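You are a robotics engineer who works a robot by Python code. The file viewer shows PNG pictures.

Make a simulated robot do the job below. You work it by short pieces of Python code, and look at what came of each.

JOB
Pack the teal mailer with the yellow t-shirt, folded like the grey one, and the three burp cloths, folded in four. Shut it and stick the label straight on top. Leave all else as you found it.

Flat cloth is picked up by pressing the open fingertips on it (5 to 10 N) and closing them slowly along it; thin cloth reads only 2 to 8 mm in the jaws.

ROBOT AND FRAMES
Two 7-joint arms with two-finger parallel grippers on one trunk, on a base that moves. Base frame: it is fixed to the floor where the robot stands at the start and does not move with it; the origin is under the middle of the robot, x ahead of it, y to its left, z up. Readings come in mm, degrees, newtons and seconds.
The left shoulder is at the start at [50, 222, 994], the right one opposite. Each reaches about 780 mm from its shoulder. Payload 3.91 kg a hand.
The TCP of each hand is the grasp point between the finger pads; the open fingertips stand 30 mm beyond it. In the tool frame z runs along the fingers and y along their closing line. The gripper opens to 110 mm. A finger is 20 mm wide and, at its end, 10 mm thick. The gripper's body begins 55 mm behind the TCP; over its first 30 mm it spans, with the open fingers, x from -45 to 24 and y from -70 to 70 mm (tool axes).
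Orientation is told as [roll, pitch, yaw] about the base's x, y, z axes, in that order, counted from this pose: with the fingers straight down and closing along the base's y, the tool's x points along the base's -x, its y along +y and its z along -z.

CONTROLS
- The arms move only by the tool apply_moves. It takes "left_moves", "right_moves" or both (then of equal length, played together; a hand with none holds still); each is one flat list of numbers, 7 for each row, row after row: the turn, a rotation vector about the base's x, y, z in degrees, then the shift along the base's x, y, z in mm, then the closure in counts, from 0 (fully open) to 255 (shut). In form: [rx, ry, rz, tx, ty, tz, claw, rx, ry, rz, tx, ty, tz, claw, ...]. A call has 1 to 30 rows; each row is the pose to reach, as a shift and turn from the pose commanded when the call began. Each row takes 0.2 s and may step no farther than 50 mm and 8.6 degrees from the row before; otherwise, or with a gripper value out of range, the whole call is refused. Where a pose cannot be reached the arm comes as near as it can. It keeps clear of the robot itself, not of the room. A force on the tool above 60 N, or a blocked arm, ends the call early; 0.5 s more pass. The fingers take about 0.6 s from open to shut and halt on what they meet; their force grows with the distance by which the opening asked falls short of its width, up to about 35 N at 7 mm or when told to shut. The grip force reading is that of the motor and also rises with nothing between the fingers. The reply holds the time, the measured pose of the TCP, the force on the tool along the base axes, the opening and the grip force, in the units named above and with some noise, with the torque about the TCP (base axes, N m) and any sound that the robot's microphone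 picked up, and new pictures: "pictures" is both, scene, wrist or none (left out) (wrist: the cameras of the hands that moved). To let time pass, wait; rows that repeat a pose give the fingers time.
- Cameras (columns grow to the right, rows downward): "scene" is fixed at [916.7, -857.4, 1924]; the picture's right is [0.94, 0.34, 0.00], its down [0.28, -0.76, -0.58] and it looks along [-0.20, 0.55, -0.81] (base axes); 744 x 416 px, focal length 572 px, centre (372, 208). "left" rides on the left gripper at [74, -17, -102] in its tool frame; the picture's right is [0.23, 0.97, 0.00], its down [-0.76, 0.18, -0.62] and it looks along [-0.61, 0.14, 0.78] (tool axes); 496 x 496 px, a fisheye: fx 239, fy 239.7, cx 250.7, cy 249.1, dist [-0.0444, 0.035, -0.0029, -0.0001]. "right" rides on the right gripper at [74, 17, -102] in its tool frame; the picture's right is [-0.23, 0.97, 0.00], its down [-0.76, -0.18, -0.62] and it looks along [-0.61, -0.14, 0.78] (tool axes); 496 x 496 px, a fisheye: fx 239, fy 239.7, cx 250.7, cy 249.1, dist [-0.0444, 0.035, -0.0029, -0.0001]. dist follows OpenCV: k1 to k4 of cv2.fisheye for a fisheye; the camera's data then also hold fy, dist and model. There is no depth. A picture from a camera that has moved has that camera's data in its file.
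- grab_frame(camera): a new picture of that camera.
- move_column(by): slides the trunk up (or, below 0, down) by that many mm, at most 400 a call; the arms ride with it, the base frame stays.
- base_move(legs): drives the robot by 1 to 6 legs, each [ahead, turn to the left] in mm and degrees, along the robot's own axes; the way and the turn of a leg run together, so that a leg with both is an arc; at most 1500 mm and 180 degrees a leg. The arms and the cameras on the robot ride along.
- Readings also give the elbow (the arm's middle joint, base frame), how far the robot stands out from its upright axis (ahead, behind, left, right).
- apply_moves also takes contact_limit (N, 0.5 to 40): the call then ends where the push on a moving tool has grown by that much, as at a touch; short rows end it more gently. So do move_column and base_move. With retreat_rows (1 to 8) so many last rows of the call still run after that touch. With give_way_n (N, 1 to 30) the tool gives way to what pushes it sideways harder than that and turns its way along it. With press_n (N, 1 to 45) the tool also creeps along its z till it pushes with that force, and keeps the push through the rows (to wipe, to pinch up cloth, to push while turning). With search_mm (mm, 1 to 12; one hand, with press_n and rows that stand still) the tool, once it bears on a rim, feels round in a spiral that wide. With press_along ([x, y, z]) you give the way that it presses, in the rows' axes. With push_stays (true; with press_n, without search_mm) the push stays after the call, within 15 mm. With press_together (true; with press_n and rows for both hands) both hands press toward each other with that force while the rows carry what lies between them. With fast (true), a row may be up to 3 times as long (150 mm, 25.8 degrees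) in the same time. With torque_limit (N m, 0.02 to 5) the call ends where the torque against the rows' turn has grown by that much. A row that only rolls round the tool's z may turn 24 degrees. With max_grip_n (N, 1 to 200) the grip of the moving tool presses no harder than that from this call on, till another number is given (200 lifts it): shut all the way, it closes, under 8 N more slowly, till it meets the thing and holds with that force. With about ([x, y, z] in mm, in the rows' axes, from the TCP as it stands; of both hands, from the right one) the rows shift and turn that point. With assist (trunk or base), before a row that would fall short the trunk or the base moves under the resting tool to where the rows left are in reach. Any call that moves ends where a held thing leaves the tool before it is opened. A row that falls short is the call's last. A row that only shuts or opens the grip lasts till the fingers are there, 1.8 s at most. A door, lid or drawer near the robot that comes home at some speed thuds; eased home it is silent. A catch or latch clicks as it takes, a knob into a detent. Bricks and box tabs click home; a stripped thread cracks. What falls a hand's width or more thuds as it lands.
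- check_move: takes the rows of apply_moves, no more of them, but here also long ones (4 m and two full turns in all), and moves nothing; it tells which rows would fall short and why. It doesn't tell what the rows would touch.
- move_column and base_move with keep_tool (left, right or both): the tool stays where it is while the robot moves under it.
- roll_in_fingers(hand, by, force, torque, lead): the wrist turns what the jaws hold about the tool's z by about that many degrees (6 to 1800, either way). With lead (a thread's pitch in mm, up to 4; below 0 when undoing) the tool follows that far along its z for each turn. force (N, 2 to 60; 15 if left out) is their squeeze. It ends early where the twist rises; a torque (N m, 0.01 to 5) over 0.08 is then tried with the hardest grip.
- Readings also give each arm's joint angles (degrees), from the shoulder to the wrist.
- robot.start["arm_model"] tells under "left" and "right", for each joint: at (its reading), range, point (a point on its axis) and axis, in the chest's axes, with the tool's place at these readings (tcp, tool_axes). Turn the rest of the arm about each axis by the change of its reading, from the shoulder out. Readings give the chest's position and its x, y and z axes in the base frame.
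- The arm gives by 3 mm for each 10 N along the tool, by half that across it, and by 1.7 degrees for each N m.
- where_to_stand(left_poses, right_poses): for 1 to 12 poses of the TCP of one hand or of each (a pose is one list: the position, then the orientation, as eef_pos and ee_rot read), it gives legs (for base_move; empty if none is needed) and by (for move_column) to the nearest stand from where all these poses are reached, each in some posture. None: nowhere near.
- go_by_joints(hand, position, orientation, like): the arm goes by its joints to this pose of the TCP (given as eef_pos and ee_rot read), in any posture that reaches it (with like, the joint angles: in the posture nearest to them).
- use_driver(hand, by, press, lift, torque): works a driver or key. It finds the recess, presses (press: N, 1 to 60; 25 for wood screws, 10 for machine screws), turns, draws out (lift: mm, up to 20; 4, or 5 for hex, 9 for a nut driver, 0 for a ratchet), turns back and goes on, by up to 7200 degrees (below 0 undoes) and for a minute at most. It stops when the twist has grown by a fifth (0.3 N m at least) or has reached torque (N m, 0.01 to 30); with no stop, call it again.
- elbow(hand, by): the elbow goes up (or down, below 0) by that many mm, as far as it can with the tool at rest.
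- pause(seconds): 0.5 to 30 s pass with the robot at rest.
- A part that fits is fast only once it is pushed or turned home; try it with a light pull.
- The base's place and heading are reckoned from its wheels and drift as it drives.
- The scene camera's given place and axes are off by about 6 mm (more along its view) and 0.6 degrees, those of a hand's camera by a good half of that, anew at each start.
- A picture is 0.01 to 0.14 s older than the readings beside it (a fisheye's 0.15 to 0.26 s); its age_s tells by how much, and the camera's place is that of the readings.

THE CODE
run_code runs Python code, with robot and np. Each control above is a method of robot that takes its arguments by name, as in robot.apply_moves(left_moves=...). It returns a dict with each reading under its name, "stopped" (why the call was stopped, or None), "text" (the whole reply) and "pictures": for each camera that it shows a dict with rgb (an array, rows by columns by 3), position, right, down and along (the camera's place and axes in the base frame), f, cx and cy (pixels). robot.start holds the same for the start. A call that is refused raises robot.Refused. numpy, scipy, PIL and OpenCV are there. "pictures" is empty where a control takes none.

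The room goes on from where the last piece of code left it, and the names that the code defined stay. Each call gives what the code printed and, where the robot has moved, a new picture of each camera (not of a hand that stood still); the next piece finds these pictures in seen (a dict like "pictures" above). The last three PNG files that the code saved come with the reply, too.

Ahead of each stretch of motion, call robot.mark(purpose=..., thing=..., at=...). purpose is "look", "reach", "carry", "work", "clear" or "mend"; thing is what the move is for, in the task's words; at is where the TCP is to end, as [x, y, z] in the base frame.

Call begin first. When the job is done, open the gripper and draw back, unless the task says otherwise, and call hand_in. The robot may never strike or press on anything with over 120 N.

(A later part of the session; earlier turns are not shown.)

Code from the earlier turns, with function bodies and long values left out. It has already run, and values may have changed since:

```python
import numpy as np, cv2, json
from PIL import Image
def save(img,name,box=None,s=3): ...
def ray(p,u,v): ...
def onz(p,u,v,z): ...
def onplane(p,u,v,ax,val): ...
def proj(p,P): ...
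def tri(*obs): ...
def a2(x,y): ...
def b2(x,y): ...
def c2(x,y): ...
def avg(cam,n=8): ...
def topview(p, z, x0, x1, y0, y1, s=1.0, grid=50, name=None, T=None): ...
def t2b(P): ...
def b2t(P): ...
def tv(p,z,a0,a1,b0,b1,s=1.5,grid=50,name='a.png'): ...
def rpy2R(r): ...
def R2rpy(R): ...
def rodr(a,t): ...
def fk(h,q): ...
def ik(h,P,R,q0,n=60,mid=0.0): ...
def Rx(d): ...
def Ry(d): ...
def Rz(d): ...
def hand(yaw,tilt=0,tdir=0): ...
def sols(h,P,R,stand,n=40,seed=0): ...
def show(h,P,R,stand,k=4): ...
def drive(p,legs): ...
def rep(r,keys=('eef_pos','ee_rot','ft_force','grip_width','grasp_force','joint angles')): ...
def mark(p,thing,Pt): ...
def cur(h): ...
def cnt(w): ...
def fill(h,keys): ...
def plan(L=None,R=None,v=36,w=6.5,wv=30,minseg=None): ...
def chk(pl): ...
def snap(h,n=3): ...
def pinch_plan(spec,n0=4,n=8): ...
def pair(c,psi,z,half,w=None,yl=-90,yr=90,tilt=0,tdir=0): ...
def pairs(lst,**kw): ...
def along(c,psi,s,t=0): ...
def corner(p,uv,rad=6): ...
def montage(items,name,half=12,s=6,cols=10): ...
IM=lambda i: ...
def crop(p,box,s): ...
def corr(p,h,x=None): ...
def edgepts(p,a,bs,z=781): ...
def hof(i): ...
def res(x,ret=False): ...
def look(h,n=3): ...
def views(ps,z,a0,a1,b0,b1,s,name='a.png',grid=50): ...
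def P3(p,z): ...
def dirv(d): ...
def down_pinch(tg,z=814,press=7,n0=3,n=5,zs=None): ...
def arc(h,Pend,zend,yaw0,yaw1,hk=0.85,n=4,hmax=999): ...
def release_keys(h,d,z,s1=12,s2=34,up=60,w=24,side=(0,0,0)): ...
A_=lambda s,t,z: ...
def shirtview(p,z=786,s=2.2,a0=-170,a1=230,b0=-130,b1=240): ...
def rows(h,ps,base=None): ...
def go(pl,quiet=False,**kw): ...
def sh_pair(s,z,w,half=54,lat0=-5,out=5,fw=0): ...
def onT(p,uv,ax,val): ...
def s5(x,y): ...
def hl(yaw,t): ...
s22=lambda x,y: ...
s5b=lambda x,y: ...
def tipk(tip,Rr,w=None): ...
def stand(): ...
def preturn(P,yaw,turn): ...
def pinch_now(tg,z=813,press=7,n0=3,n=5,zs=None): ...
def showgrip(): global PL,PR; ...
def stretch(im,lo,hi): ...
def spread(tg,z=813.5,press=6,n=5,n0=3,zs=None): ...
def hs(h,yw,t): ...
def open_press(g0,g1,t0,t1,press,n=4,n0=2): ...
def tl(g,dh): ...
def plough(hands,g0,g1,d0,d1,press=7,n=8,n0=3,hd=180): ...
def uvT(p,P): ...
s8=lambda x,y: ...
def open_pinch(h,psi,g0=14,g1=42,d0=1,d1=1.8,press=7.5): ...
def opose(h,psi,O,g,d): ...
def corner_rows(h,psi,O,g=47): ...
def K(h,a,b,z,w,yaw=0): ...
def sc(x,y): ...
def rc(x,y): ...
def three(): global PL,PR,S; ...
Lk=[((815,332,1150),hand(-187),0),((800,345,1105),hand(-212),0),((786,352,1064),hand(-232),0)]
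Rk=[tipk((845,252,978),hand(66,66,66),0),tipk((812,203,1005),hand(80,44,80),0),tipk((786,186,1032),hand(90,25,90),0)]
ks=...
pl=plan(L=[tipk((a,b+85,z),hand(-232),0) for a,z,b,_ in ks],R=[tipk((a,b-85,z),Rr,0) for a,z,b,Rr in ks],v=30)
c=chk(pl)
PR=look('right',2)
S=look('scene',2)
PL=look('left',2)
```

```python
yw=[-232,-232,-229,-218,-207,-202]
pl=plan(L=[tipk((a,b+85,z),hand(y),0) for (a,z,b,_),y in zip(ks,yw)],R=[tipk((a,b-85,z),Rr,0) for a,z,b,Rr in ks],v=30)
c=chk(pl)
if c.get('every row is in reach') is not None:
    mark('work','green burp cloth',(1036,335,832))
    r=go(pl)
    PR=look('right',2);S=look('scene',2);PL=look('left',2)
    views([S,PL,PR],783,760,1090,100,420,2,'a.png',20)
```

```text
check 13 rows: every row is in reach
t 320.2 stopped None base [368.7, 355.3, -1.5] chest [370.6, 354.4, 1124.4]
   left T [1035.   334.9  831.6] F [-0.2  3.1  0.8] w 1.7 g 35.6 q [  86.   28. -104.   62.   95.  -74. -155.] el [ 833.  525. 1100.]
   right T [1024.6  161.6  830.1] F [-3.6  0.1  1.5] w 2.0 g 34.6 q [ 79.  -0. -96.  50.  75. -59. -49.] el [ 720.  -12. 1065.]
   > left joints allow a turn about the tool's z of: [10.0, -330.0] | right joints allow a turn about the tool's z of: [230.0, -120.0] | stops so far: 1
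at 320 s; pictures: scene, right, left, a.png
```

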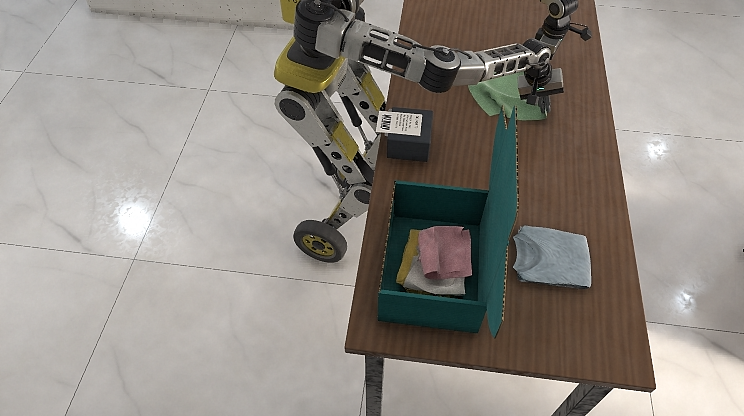

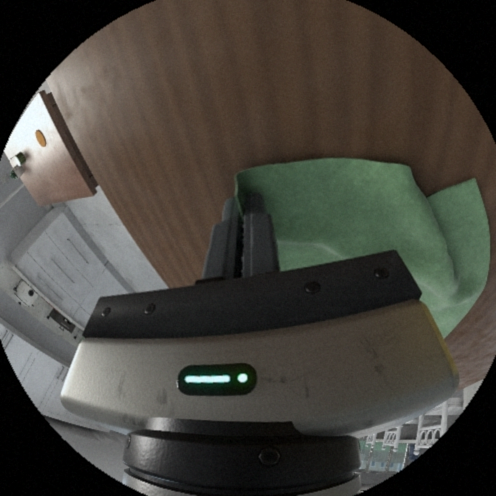

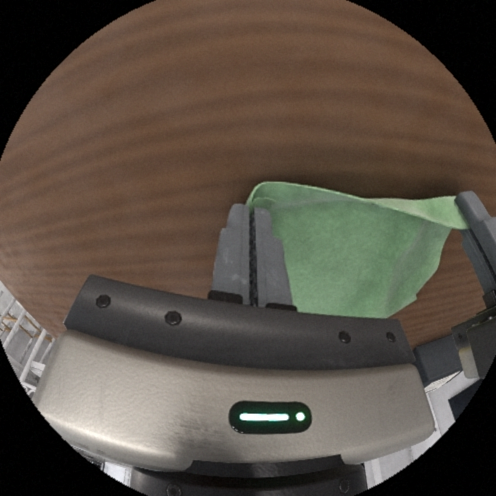

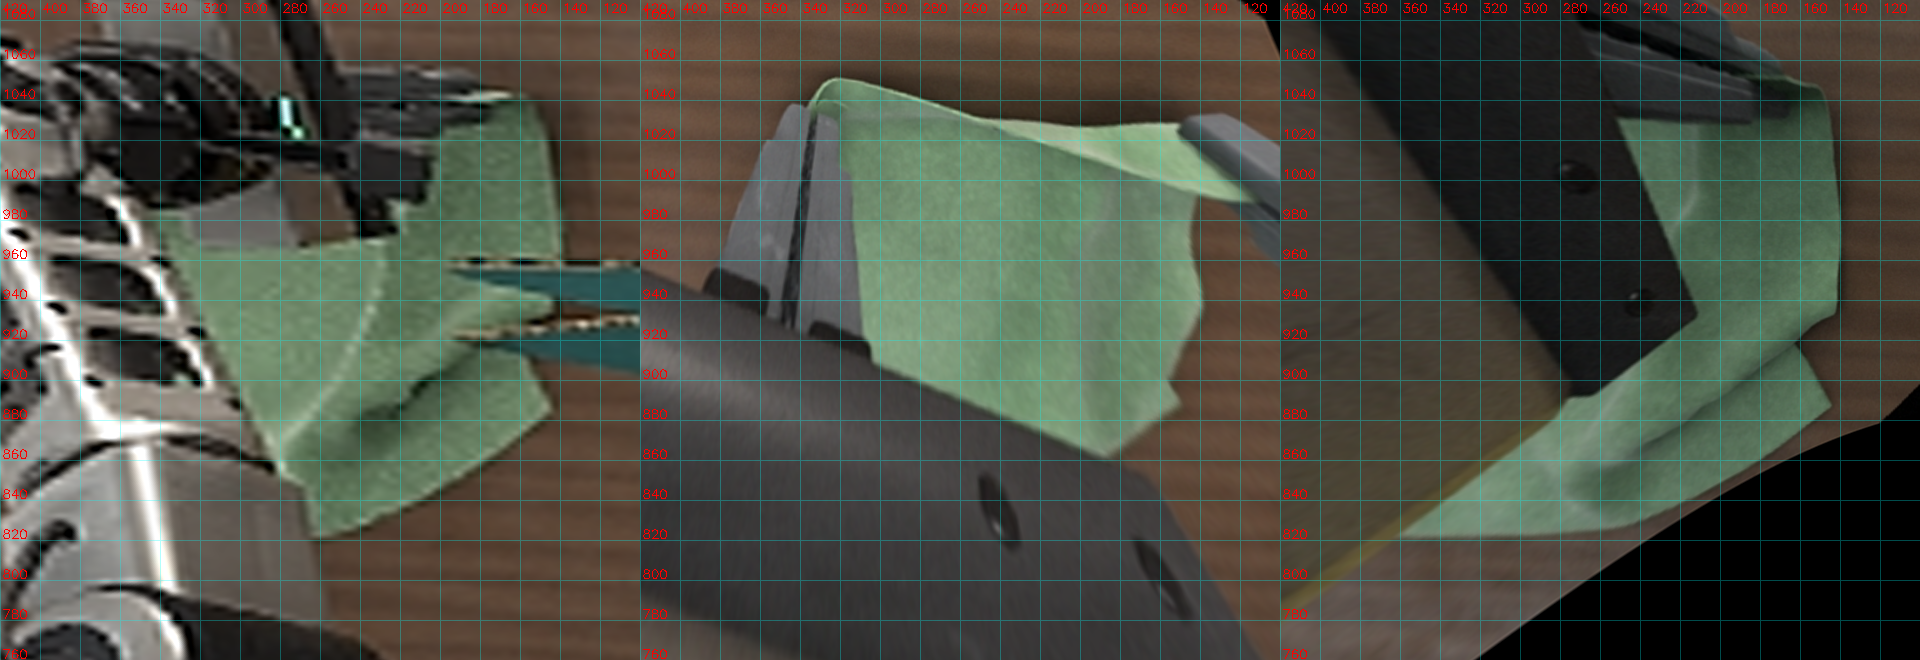

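```python
mark('clear','green burp cloth',(1030,335,890))
pl=plan(L=[((1036,336,833),None,18),((1038,340,850),None,34),((1020,348,895),hand(-188),38),((935,368,905),hand(-140),42),((862,378,890),hand(-94),44)],
        R=[tipk((1039,165,803),hand(90,22,15),18),tipk((1042,165,822),hand(90,22,15),34),tipk((1022,162,866),hand(93,17,15),32),((950,152,900),hand(105,5,15),26),((895,150,885),hand(114),20)],v=36,w=7.8,minseg=[1.2,1,1,1,1])
c=chk(pl)
if c.get('every row is in reach') is not None:
    r=go(pl)
    PR=look('right',2);S=look('scene',2);PL=look('left',2)
    views([S,PL,PR],783,760,1090,100,420,2,'a.png',20)
```

```text
check 21 rows: every row is in reach
t 325.0 stopped None base [368.7, 355.3, -1.5] chest [370.8, 354.4, 1124.4]
   left T [863.  377.8 889.8] F [0.7 2.3 1. ] w 44.8 g 0.0 q [  99.   54. -109.  118.   88.  -76.  -17.] el [ 780.  647. 1146.]
   right T [895.4 150.4 884.2] F [-1.8 -1.5  1. ] w 19.9 g 0.1 q [ 86.  11. -94.  79.  87. -85. -60.] el [ 710.  -69. 1102.]
   > left joints allow a turn about the tool's z of: [150.0, -190.0] | right joints allow a turn about the tool's z of: [230.0, -110.0] | stops so far: 1
at 325 s; pictures: scene, right, left, a.png
```

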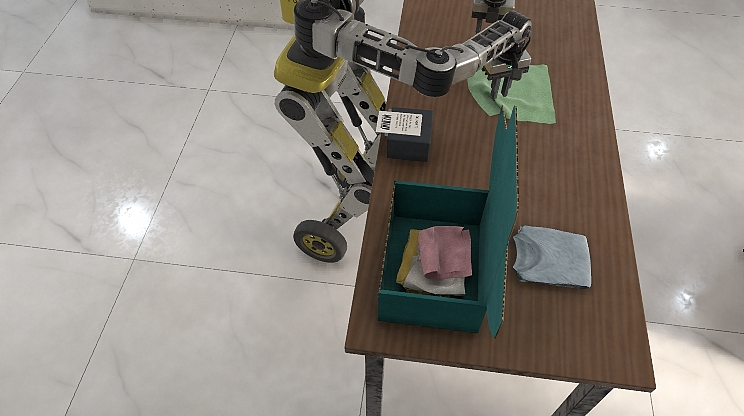

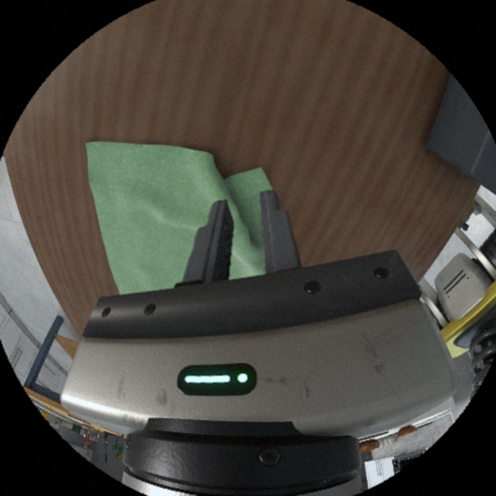

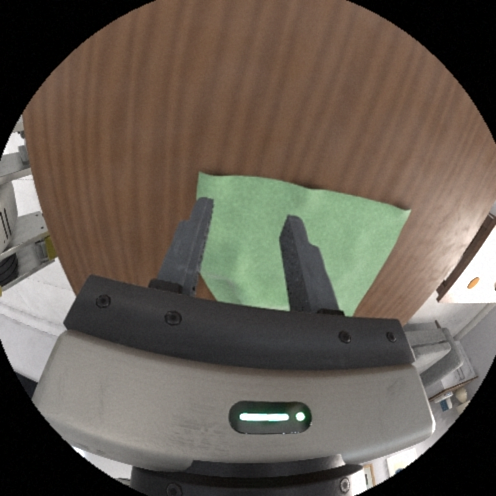

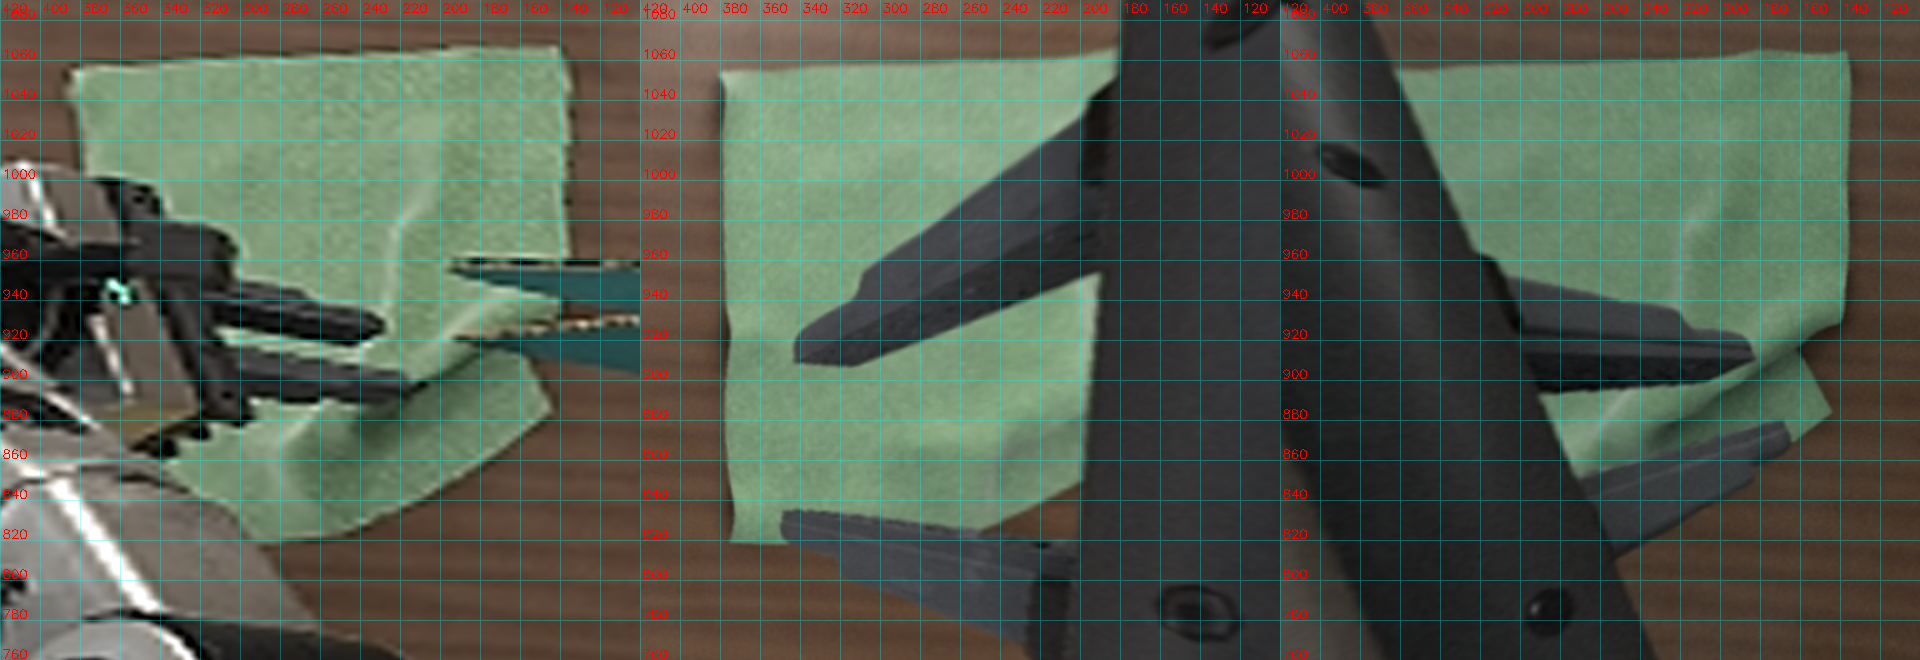

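```python
Image.fromarray(np.hstack([tv(PL,782,800,900,320,400,7,10,None),stretch(tv(PR,782,860,960,120,220,7,10,None),20,170),stretch(tv(S,782,860,960,120,220,7,10,None),20,220)])).save('a.png')
```

```text
at 325 s; pictures: a.png
```

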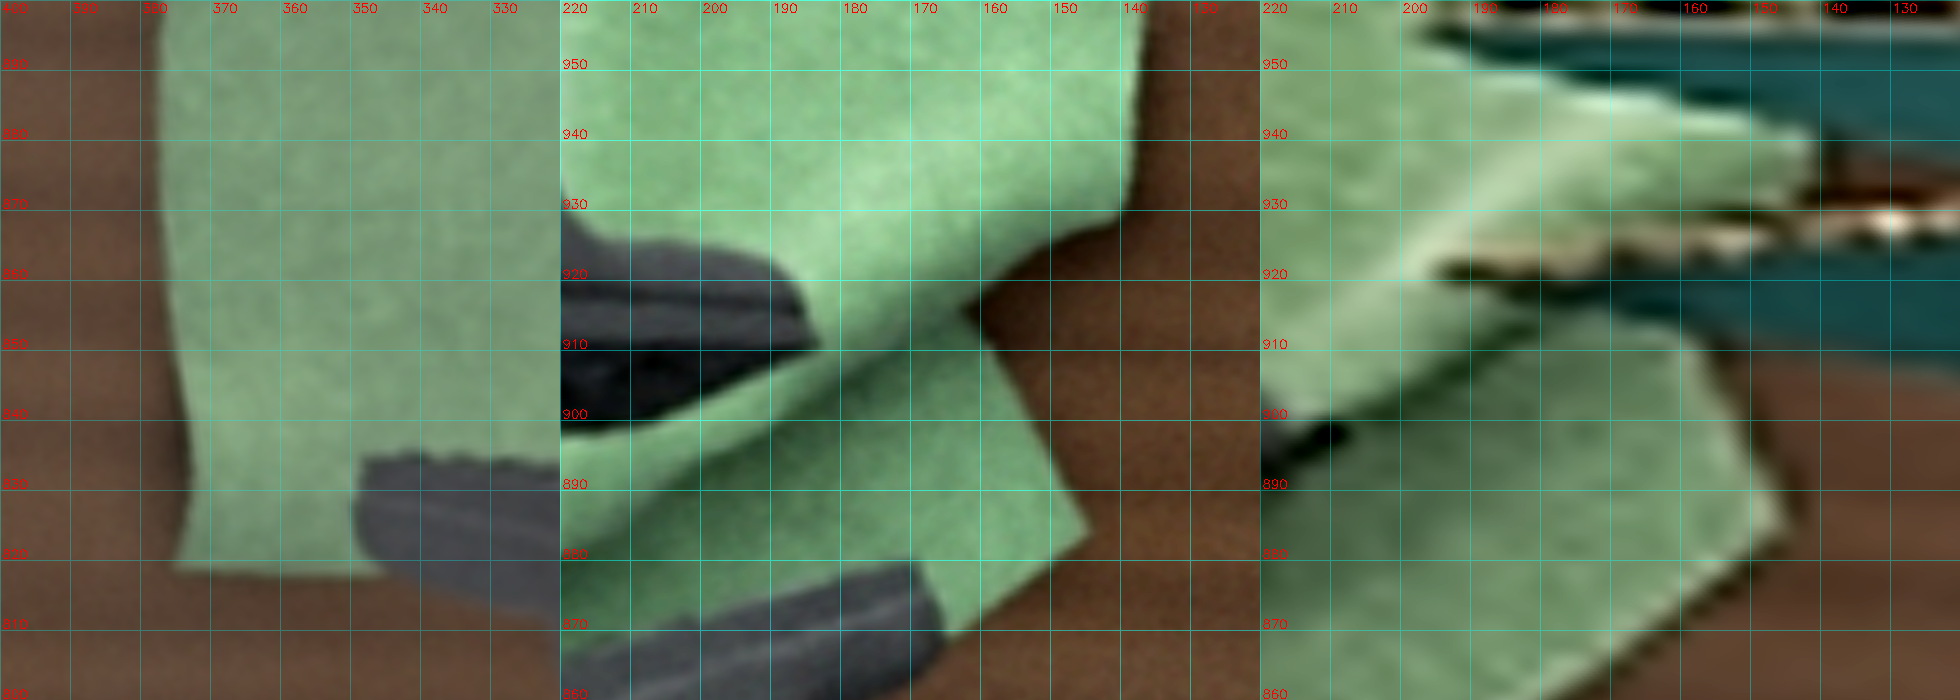

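```python
def opose2(h,psi,O,g,d):
    t=tl(g,d);Rr=hand((-90 if h=='left' else 90)+psi,t,psi);u=dirv(psi)
    v=u*np.cos(np.radians(t))+np.array([0,0,np.sin(np.radians(t))])
    return (np.array(O,float)+v*g/2-30*Rr[:,2],Rr,g)
psL,psR=1,32
OL=P3(along((818.5,374.5),psL,8.5,-24),0);OR=P3(along((884,144.5),psR,9,23),0);print(OL,OR)
Z=lambda z:np.array([0,0,z])
mark('reach','green burp cloth',OR+Z(812))
r=go(plan(L=[opose2('left',psL,OL+[3,6,820],45,2),opose2('left',psL,OL+Z(797),45,3),opose2('left',psL,OL+Z(783.3),45,3)],
          R=[opose2('right',psR-2,OR+[0,-4,820],17,1),opose2('right',psR,OR+Z(797),16,1),opose2('right',psR,OR+Z(783.3),16,1)],v=28,minseg=[1,1,1.2]),quiet=True)
print(r['stopped'],cur('left')[0],cur('right')[0])
sR=[(16,1),(16,1),(16,1),(24,1.3),(33,1.6),(41,1.9),(46,2),(46,2),(42.5,1.2),(39,.6),(35.5,.2),(32,.1),(32,.1)]
sL=[(45,3)]*8+[(41.5,1.5),(38,.6),(35,.2),(32,.1),(32,.1)]
r=go({'left':[opose2('left',psL,OL+Z(781.5),g,d) for g,d in sL],'right':[opose2('right',psR,OR+Z(781.5),g,d) for g,d in sR]},press_n=8)
PL=look('left',2);PR=look('right',2)
Image.fromarray(np.hstack([crop(PL,(160,140,340,290),5),stretch(crop(PR,(150,130,330,280),5),10,170)])).save('a.png')
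```

```text
[827.41756316 350.65200077   0.        ] [879.44428979 168.77437959   0.        ]
None [847.7631824  351.22327168 814.3       ] [885.01619739 172.39994302 814.3       ]
t 329.3 stopped None base [368.8, 355.3, -1.5] chest [370.1, 354.4, 1124.6]
   left T [845.4 350.5 811.7] F [2.1 2.9 8.4] w 31.4 g 0.0 q [  89.   46. -114.  115.   78.  -68.   -4.] el [ 802.  614. 1113.]
   right T [894.1 178.1 811.9] F [-1.3  0.5  7. ] w 31.1 g 0.1 q [ 79.   5. -99.  73.  82. -77. -67.] el [ 715.  -41. 1067.]
   > left joints allow a turn about the tool's z of: [170.0, -180.0] | right joints allow a turn about the tool's z of: [240.0, -100.0] | stops so far: 1
at 329 s; pictures: scene, right, left, a.png
```

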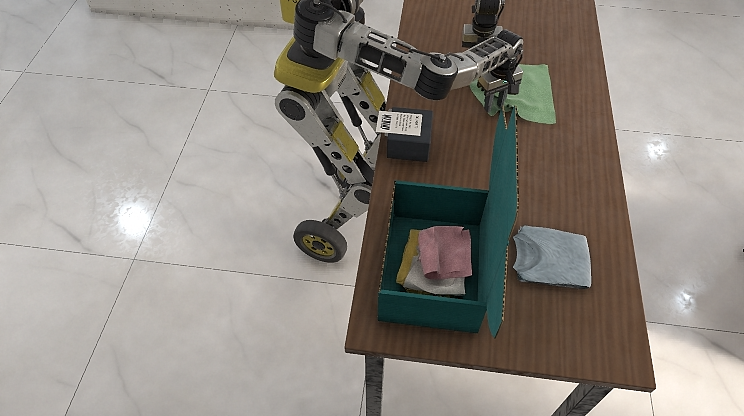

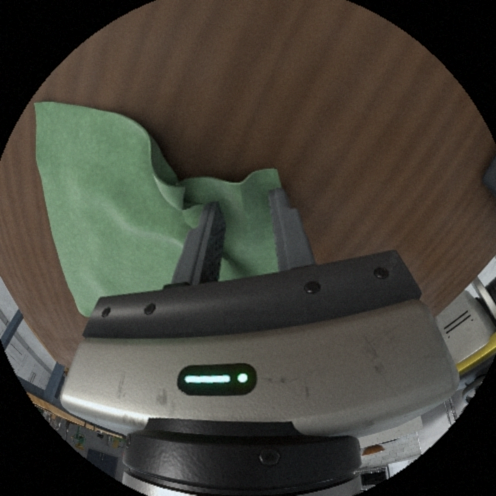

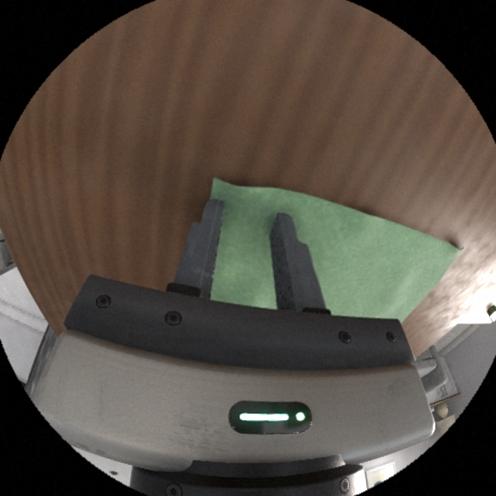

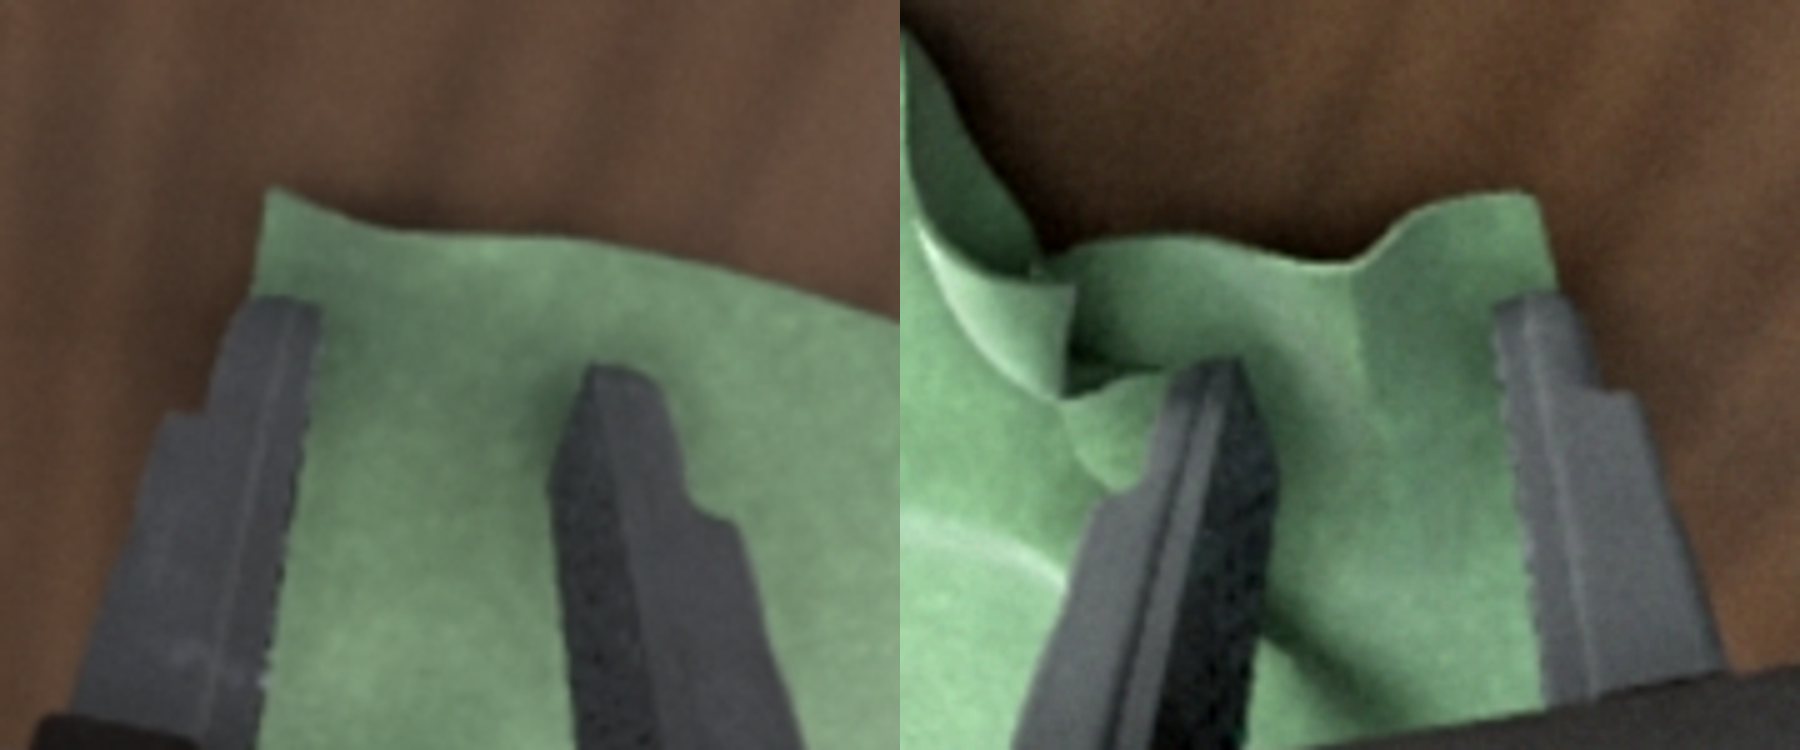

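```python
pl={}
for h,ps_ in(('left',psL),('right',psR)):
    P,Rr,w=cur(h);Oc=P+30*Rr[:,2]-dirv(ps_)*32/2+[0,0,-2.5]
    pl[h]=[opose2(h,ps_,Oc,g,0.05) for g in(32,26,20,13,6,0,0,0,0)]
r=go(pl,press_n=8)
showgrip()
```

```text
t 331.2 stopped None base [368.7, 355.3, -1.5] chest [370.2, 354.3, 1124.6]
   left T [829.9 349.6 811.6] F [1.9 0.9 8.7] w 2.5 g 35.0 q [  89.   47. -114.  118.   76.  -68.   -1.] el [ 800.  616. 1111.]
   right T [880.2 169.8 811.7] F [-1.  -0.2  6.5] w 2.5 g 34.7 q [ 80.   8. -99.  77.  82. -77. -65.] el [ 710.  -54. 1067.]
   > left joints allow a turn about the tool's z of: [170.0, -180.0] | right joints allow a turn about the tool's z of: [240.0, -100.0] | stops so far: 1
at 331 s; pictures: scene, right, left, a.png
```

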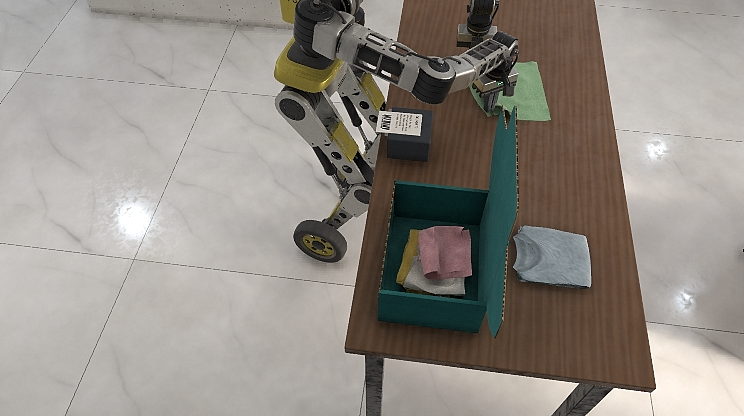

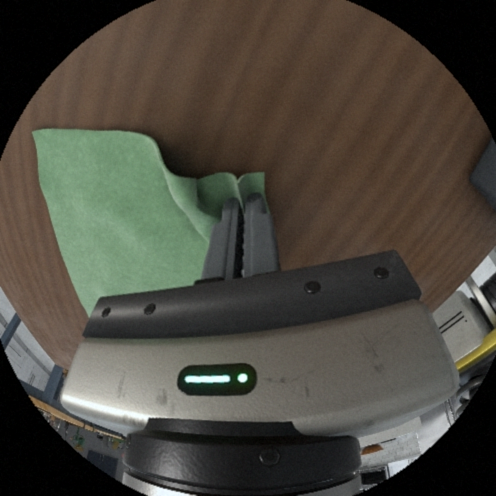

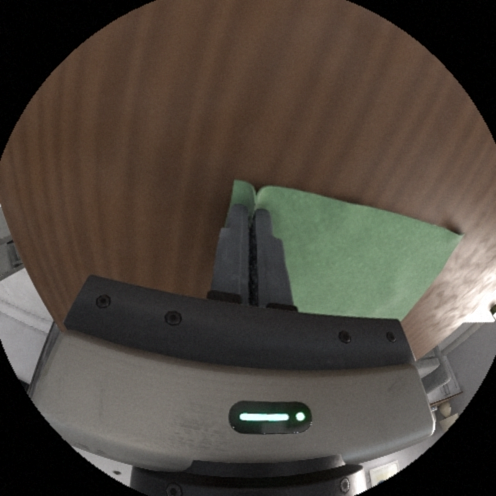

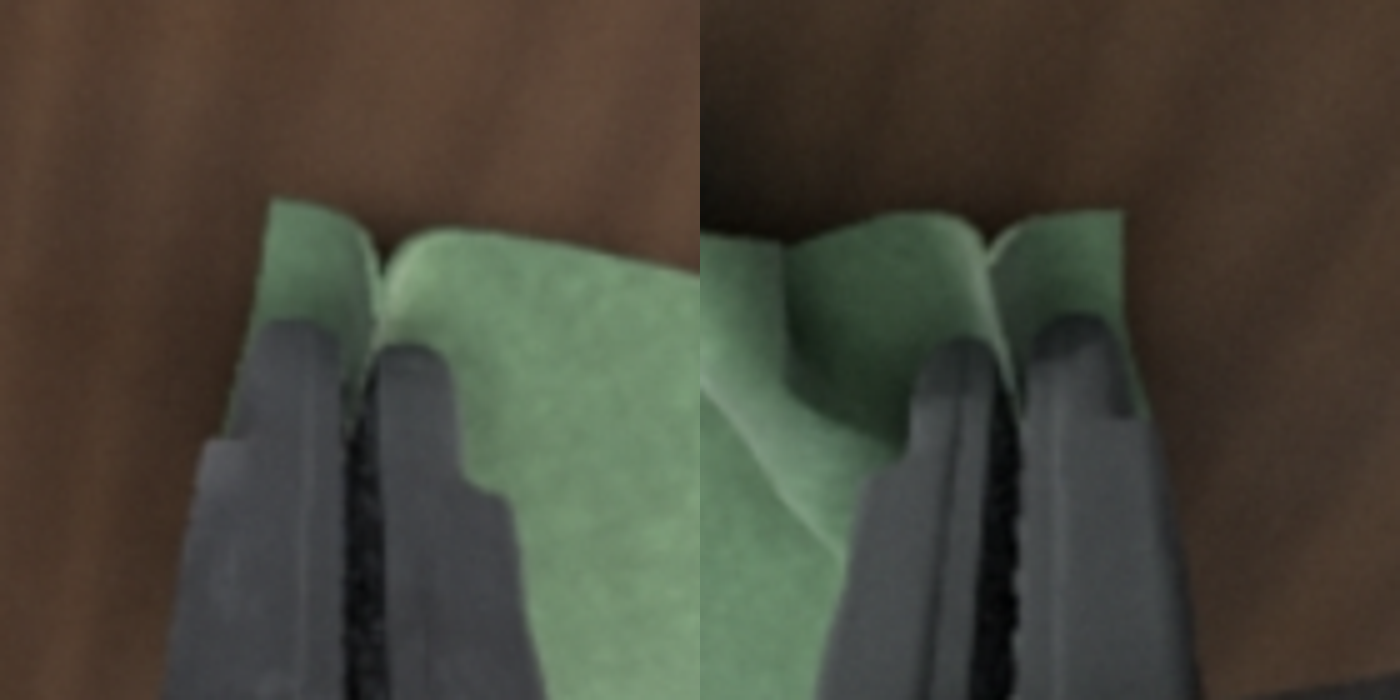

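```python
bc=256
pl=plan(L=[((830,350,835),hand(-89),0),((828,351,900),hand(-90),0),((820,352,980),hand(-90),0),((812,bc+96,1038),hand(-90),0)],
        R=[((875,168,835),hand(118),0),((848,163,900),hand(102),0),((824,161,980),hand(92),0),((812,bc-96,1038),hand(90),0)],v=28,w=6,minseg=[1,2,2.5,3])
c=chk(pl)
if c.get('every row is in reach') is not None:
    mark('work','green burp cloth',(812,bc-96,1038))
    r=go(pl)
    PL=look('left',1);PR=look('right',1);S=look('scene',1)
    Image.fromarray(np.hstack([crop(PL,(200,105,300,235),6),stretch(crop(PR,(195,100,295,230),6),10,170),crop(S,(420,0,520,130),6)])).save('a.png')
```

```text
check 11 rows: every row is in reach
t 333.9 stopped None base [368.7, 355.3, -1.5] chest [370.8, 354.4, 1124.4]
   left T [ 809.6  353.4 1037.8] F [0.7 1.7 0.7] w 2.5 g 34.7 q [114.  51. -96. 124. 110. -93.  -3.] el [ 773.  639. 1206.]
   right T [ 811.3  159.  1037.9] F [-2.9  0.4  0.4] w 2.5 g 34.9 q [100.  17. -82.  99. 102. -99. -21.] el [ 692.  -98. 1179.]
   > left joints allow a turn about the tool's z of: [170.0, -180.0] | right joints allow a turn about the tool's z of: [230.0, -150.0] | stops so far: 1
at 336 s; pictures: scene, right, left, a.png
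```

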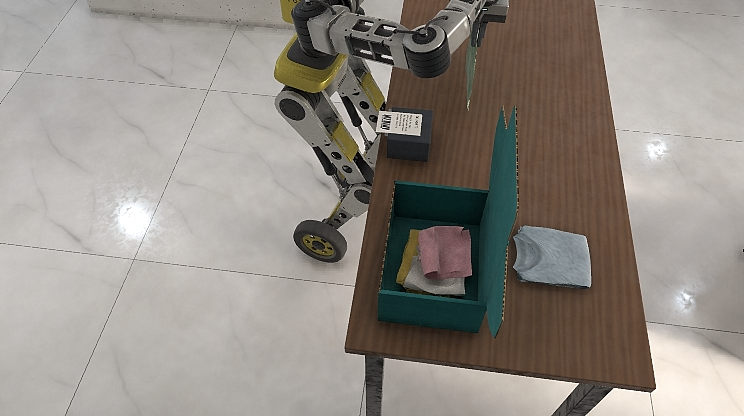

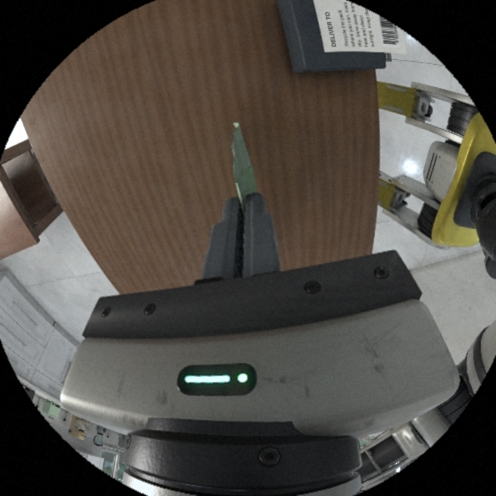

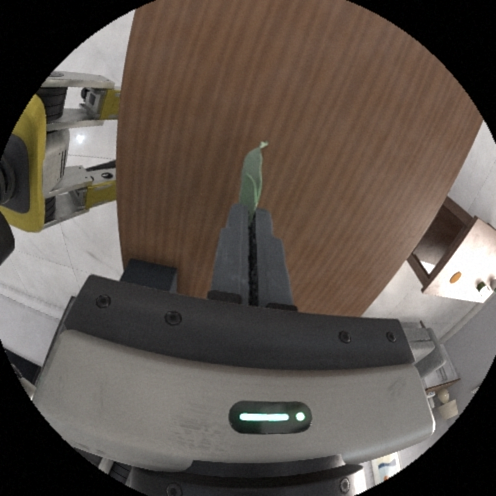

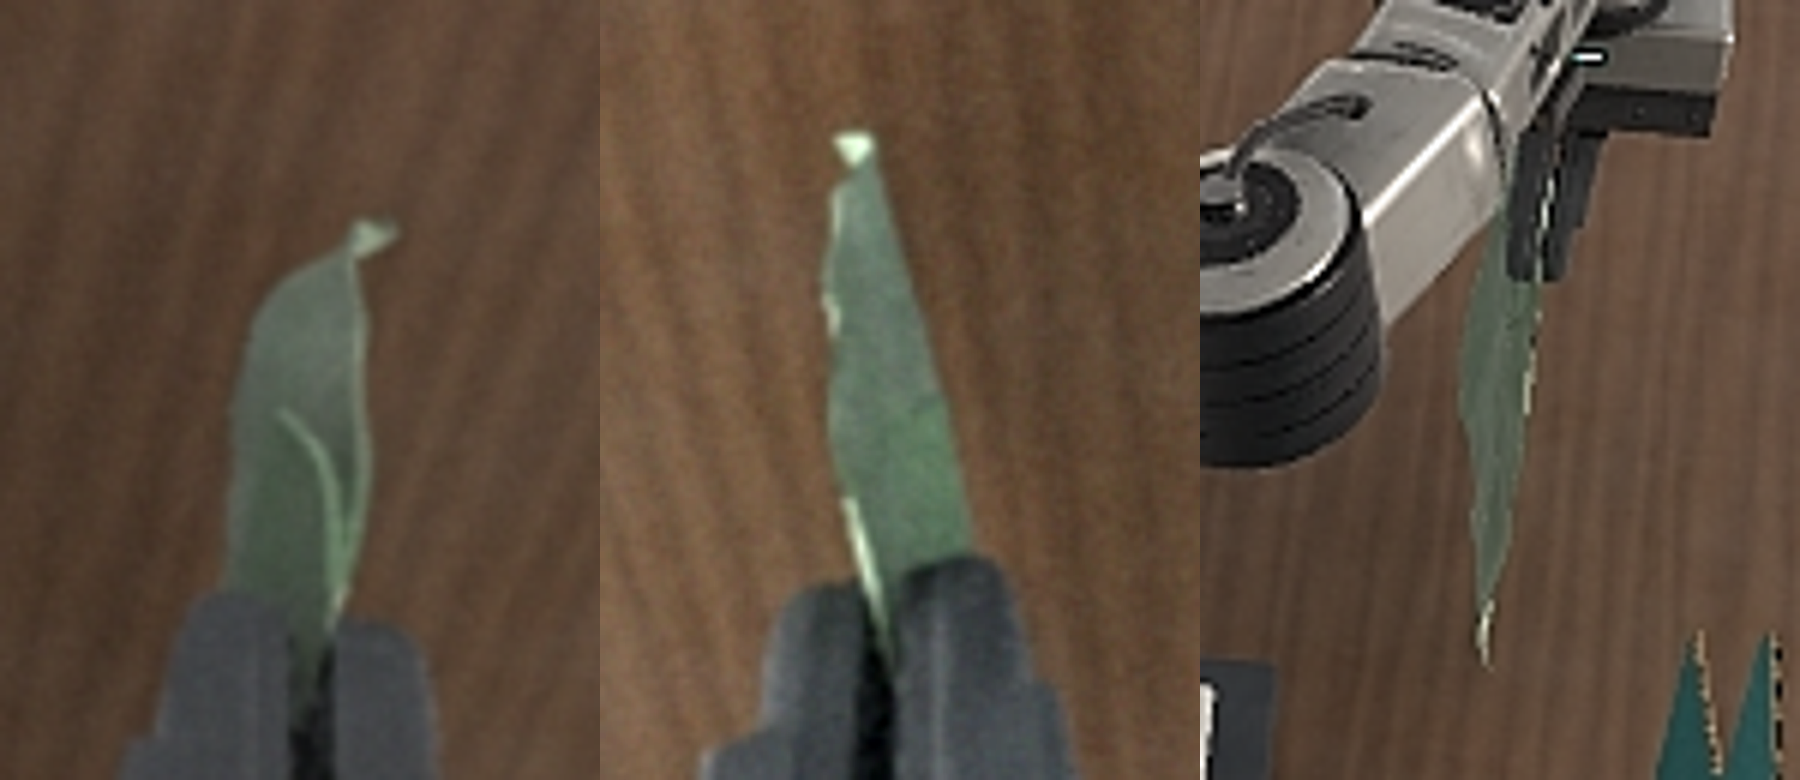

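```python
ks=[(834,1020),(874,980),(920,934),(952,906)]
pl=plan(L=[((a,bc+96,z),hand(-90),0) for a,z in ks],R=[((a,bc-96,z),hand(90),0) for a,z in ks],v=26)
c=chk(pl)
if c.get('every row is in reach') is not None:
    mark('work','green burp cloth',(952,bc-96,906))
    r=go(pl)
    S=look('scene',2);PL=look('left',2);PR=look('right',2)
    views([S,PL,PR],782,770,1010,100,420,2,'a.png',20)
```

```text
check 9 rows: every row is in reach
t 338.3 stopped None base [368.7, 355.3, -1.5] chest [370.7, 354.4, 1124.7]
   left T [952.1 351.6 905.1] F [-0.8  2.1  1. ] w 2.5 g 35.3 q [  97.   43. -105.   94.   94.  -80.  -26.] el [ 810.  597. 1147.]
   right T [952.2 160.3 904.9] F [-3.5 -0.2  0.3] w 2.5 g 34.9 q [ 87.   1. -92.  57.  89. -87. -48.] el [ 725.  -18. 1110.]
   > left joints allow a turn about the tool's z of: [140.0, -200.0] | right joints allow a turn about the tool's z of: [220.0, -120.0] | stops so far: 1
at 338 s; pictures: scene, right, left, a.png
```

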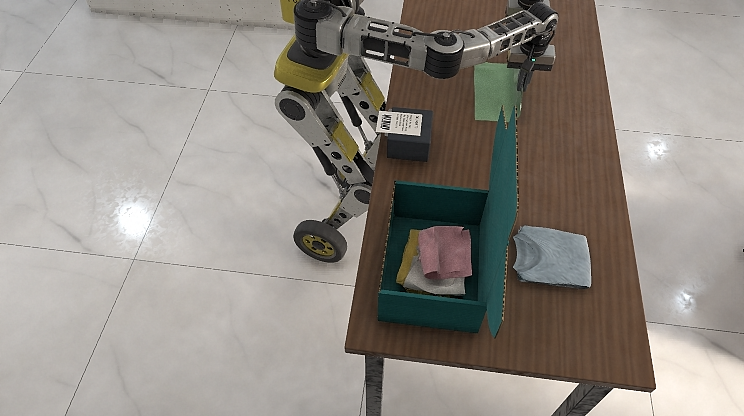

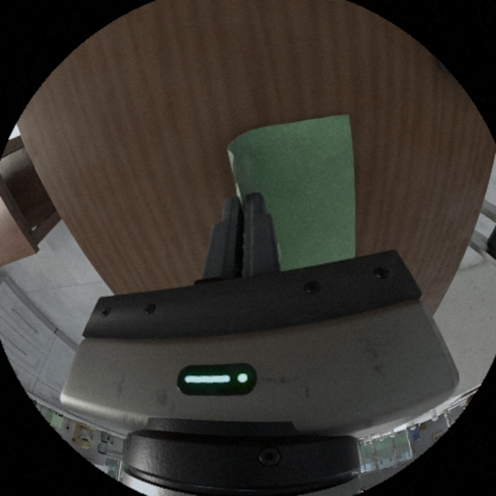

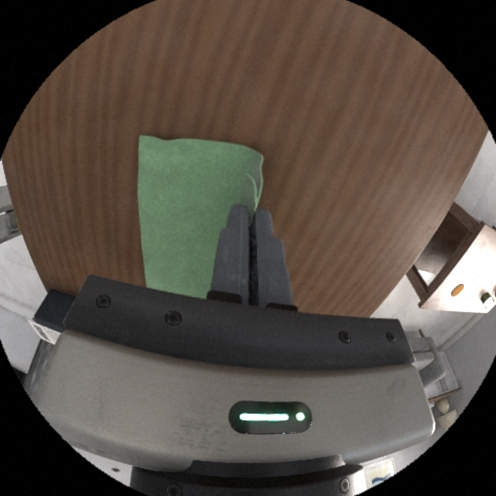

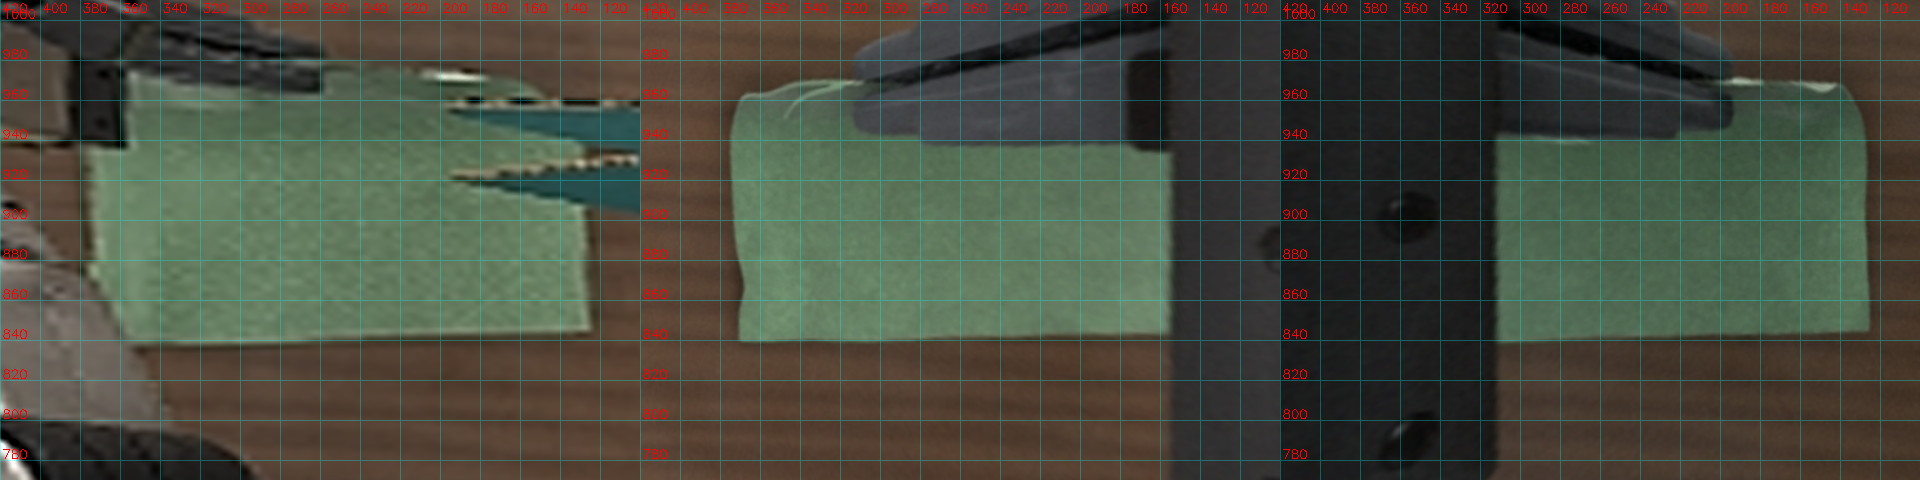

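```python
eL=np.array([885.,345.]);eR=np.array([889.5,153.])
ks=[(54,899,0.8),(28,879,0.45),(9,848,0.1),(0,819,0)]
pl=plan(L=[((eL[0]+da,eL[1]+7*f,z),hand(-89),0) for da,z,f in ks],R=[((eR[0]+da-3*f,eR[1]+7*f,z),hand(91),0) for da,z,f in ks],v=20)
for h,e in(('left',eL),('right',eR)): pl[h].append((P3(e,814.5),pl[h][-1][1],0))
mark('work','green burp cloth',P3(eR,814))
r=go(pl)
PL=look('left',2);PR=look('right',2)
views([PL,PR],784,800,1000,100,420,2.8,'a.png',20)
```

```text
t 340.5 stopped None base [368.7, 355.3, -1.5] chest [370.6, 354.4, 1124.5]
   left T [885.2 344.8 814.7] F [1.1 2.1 1.6] w 2.5 g 35.0 q [  88.   44. -111.  106.   82.  -69.  -12.] el [ 808.  601. 1111.]
   right T [889.6 152.8 815.2] F [-2.7 -0.2  2.3] w 2.5 g 34.9 q [ 79.  10. -98.  76.  82. -78. -37.] el [ 707.  -63. 1067.]
   > left joints allow a turn about the tool's z of: [160.0, -180.0] | right joints allow a turn about the tool's z of: [210.0, -130.0] | stops so far: 1
at 341 s; pictures: scene, right, left, a.png
```

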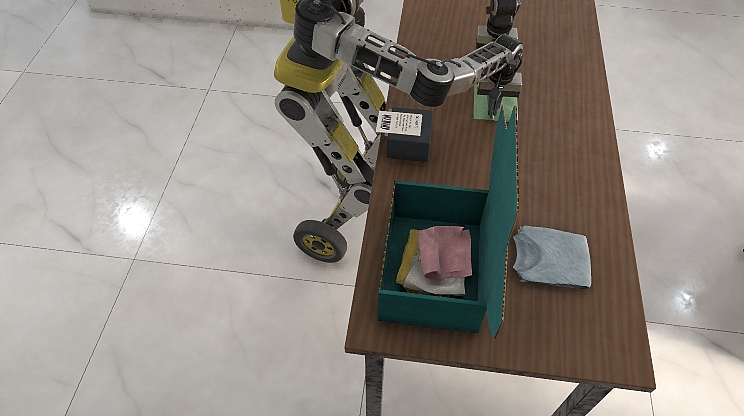

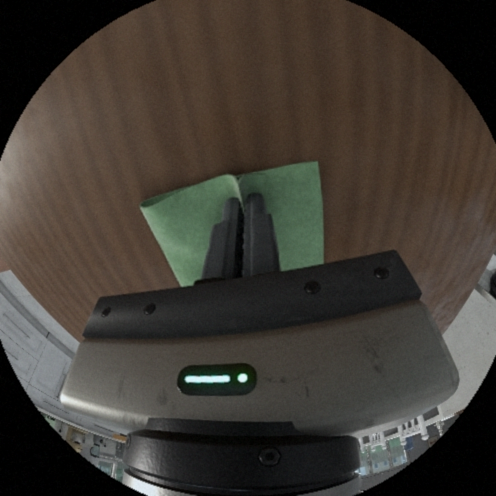

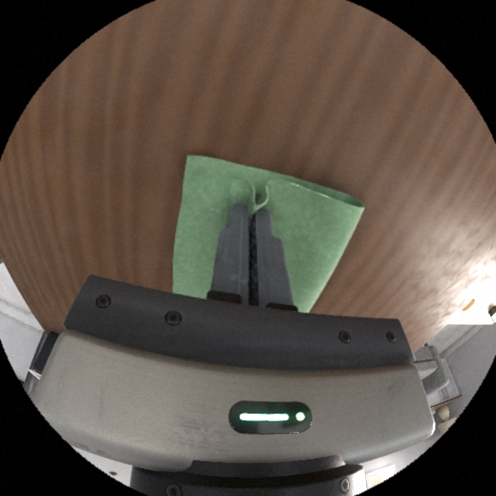

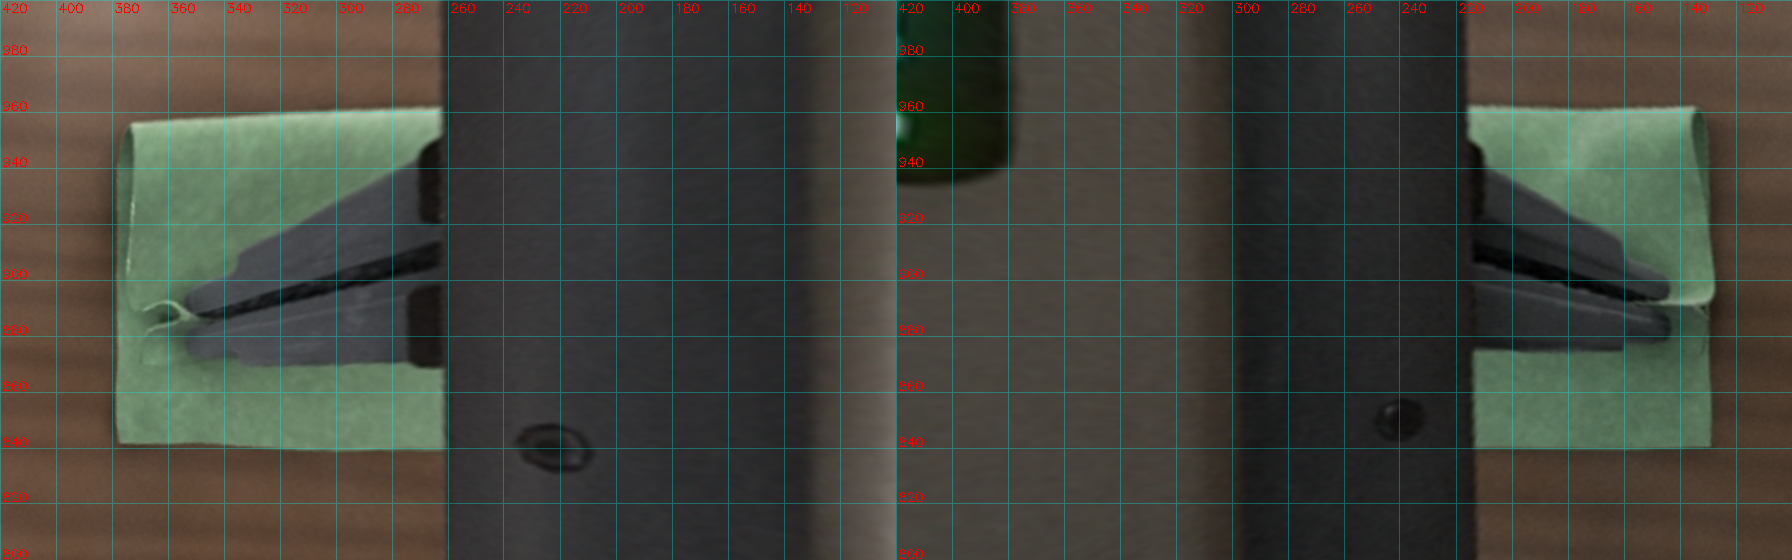

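```python
mark('work','green burp cloth',(869,153,813))
pl={}
for h in('left','right'):
    P=cur(h)[0];O=np.array([P[0]+1.2,P[1],782.3])
    pl[h]=[opose(h,1,O,g,d) for g,d in[(0,.1),(0,.3),(0,.4),(9,1),(17,1.6),(25,1.9),(33,2.1),(40,2.1),(40,2.1)]]
r=go(pl,press_n=6)
PL=look('left',2);PR=look('right',2)
views([PL,PR],784,800,1000,100,420,2.8,'a.png',20)
```

```text
t 342.6 stopped None base [368.7, 355.3, -1.5] chest [370.4, 354.3, 1124.6]
   left T [868.6 344.1 813.1] F [0.8 1.8 4.1] w 40.3 g 0.6 q [  88.   45. -111.  108.   83.  -69.  -10.] el [ 806.  605. 1108.]
   right T [872.4 152.  813.6] F [-1.2 -1.3  3.9] w 40.6 g 0.1 q [ 79.  11. -98.  79.  83. -80. -36.] el [ 705.  -68. 1064.]
   > left joints allow a turn about the tool's z of: [160.0, -180.0] | right joints allow a turn about the tool's z of: [210.0, -130.0] | stops so far: 1
at 343 s; pictures: scene, right, left, a.png
```

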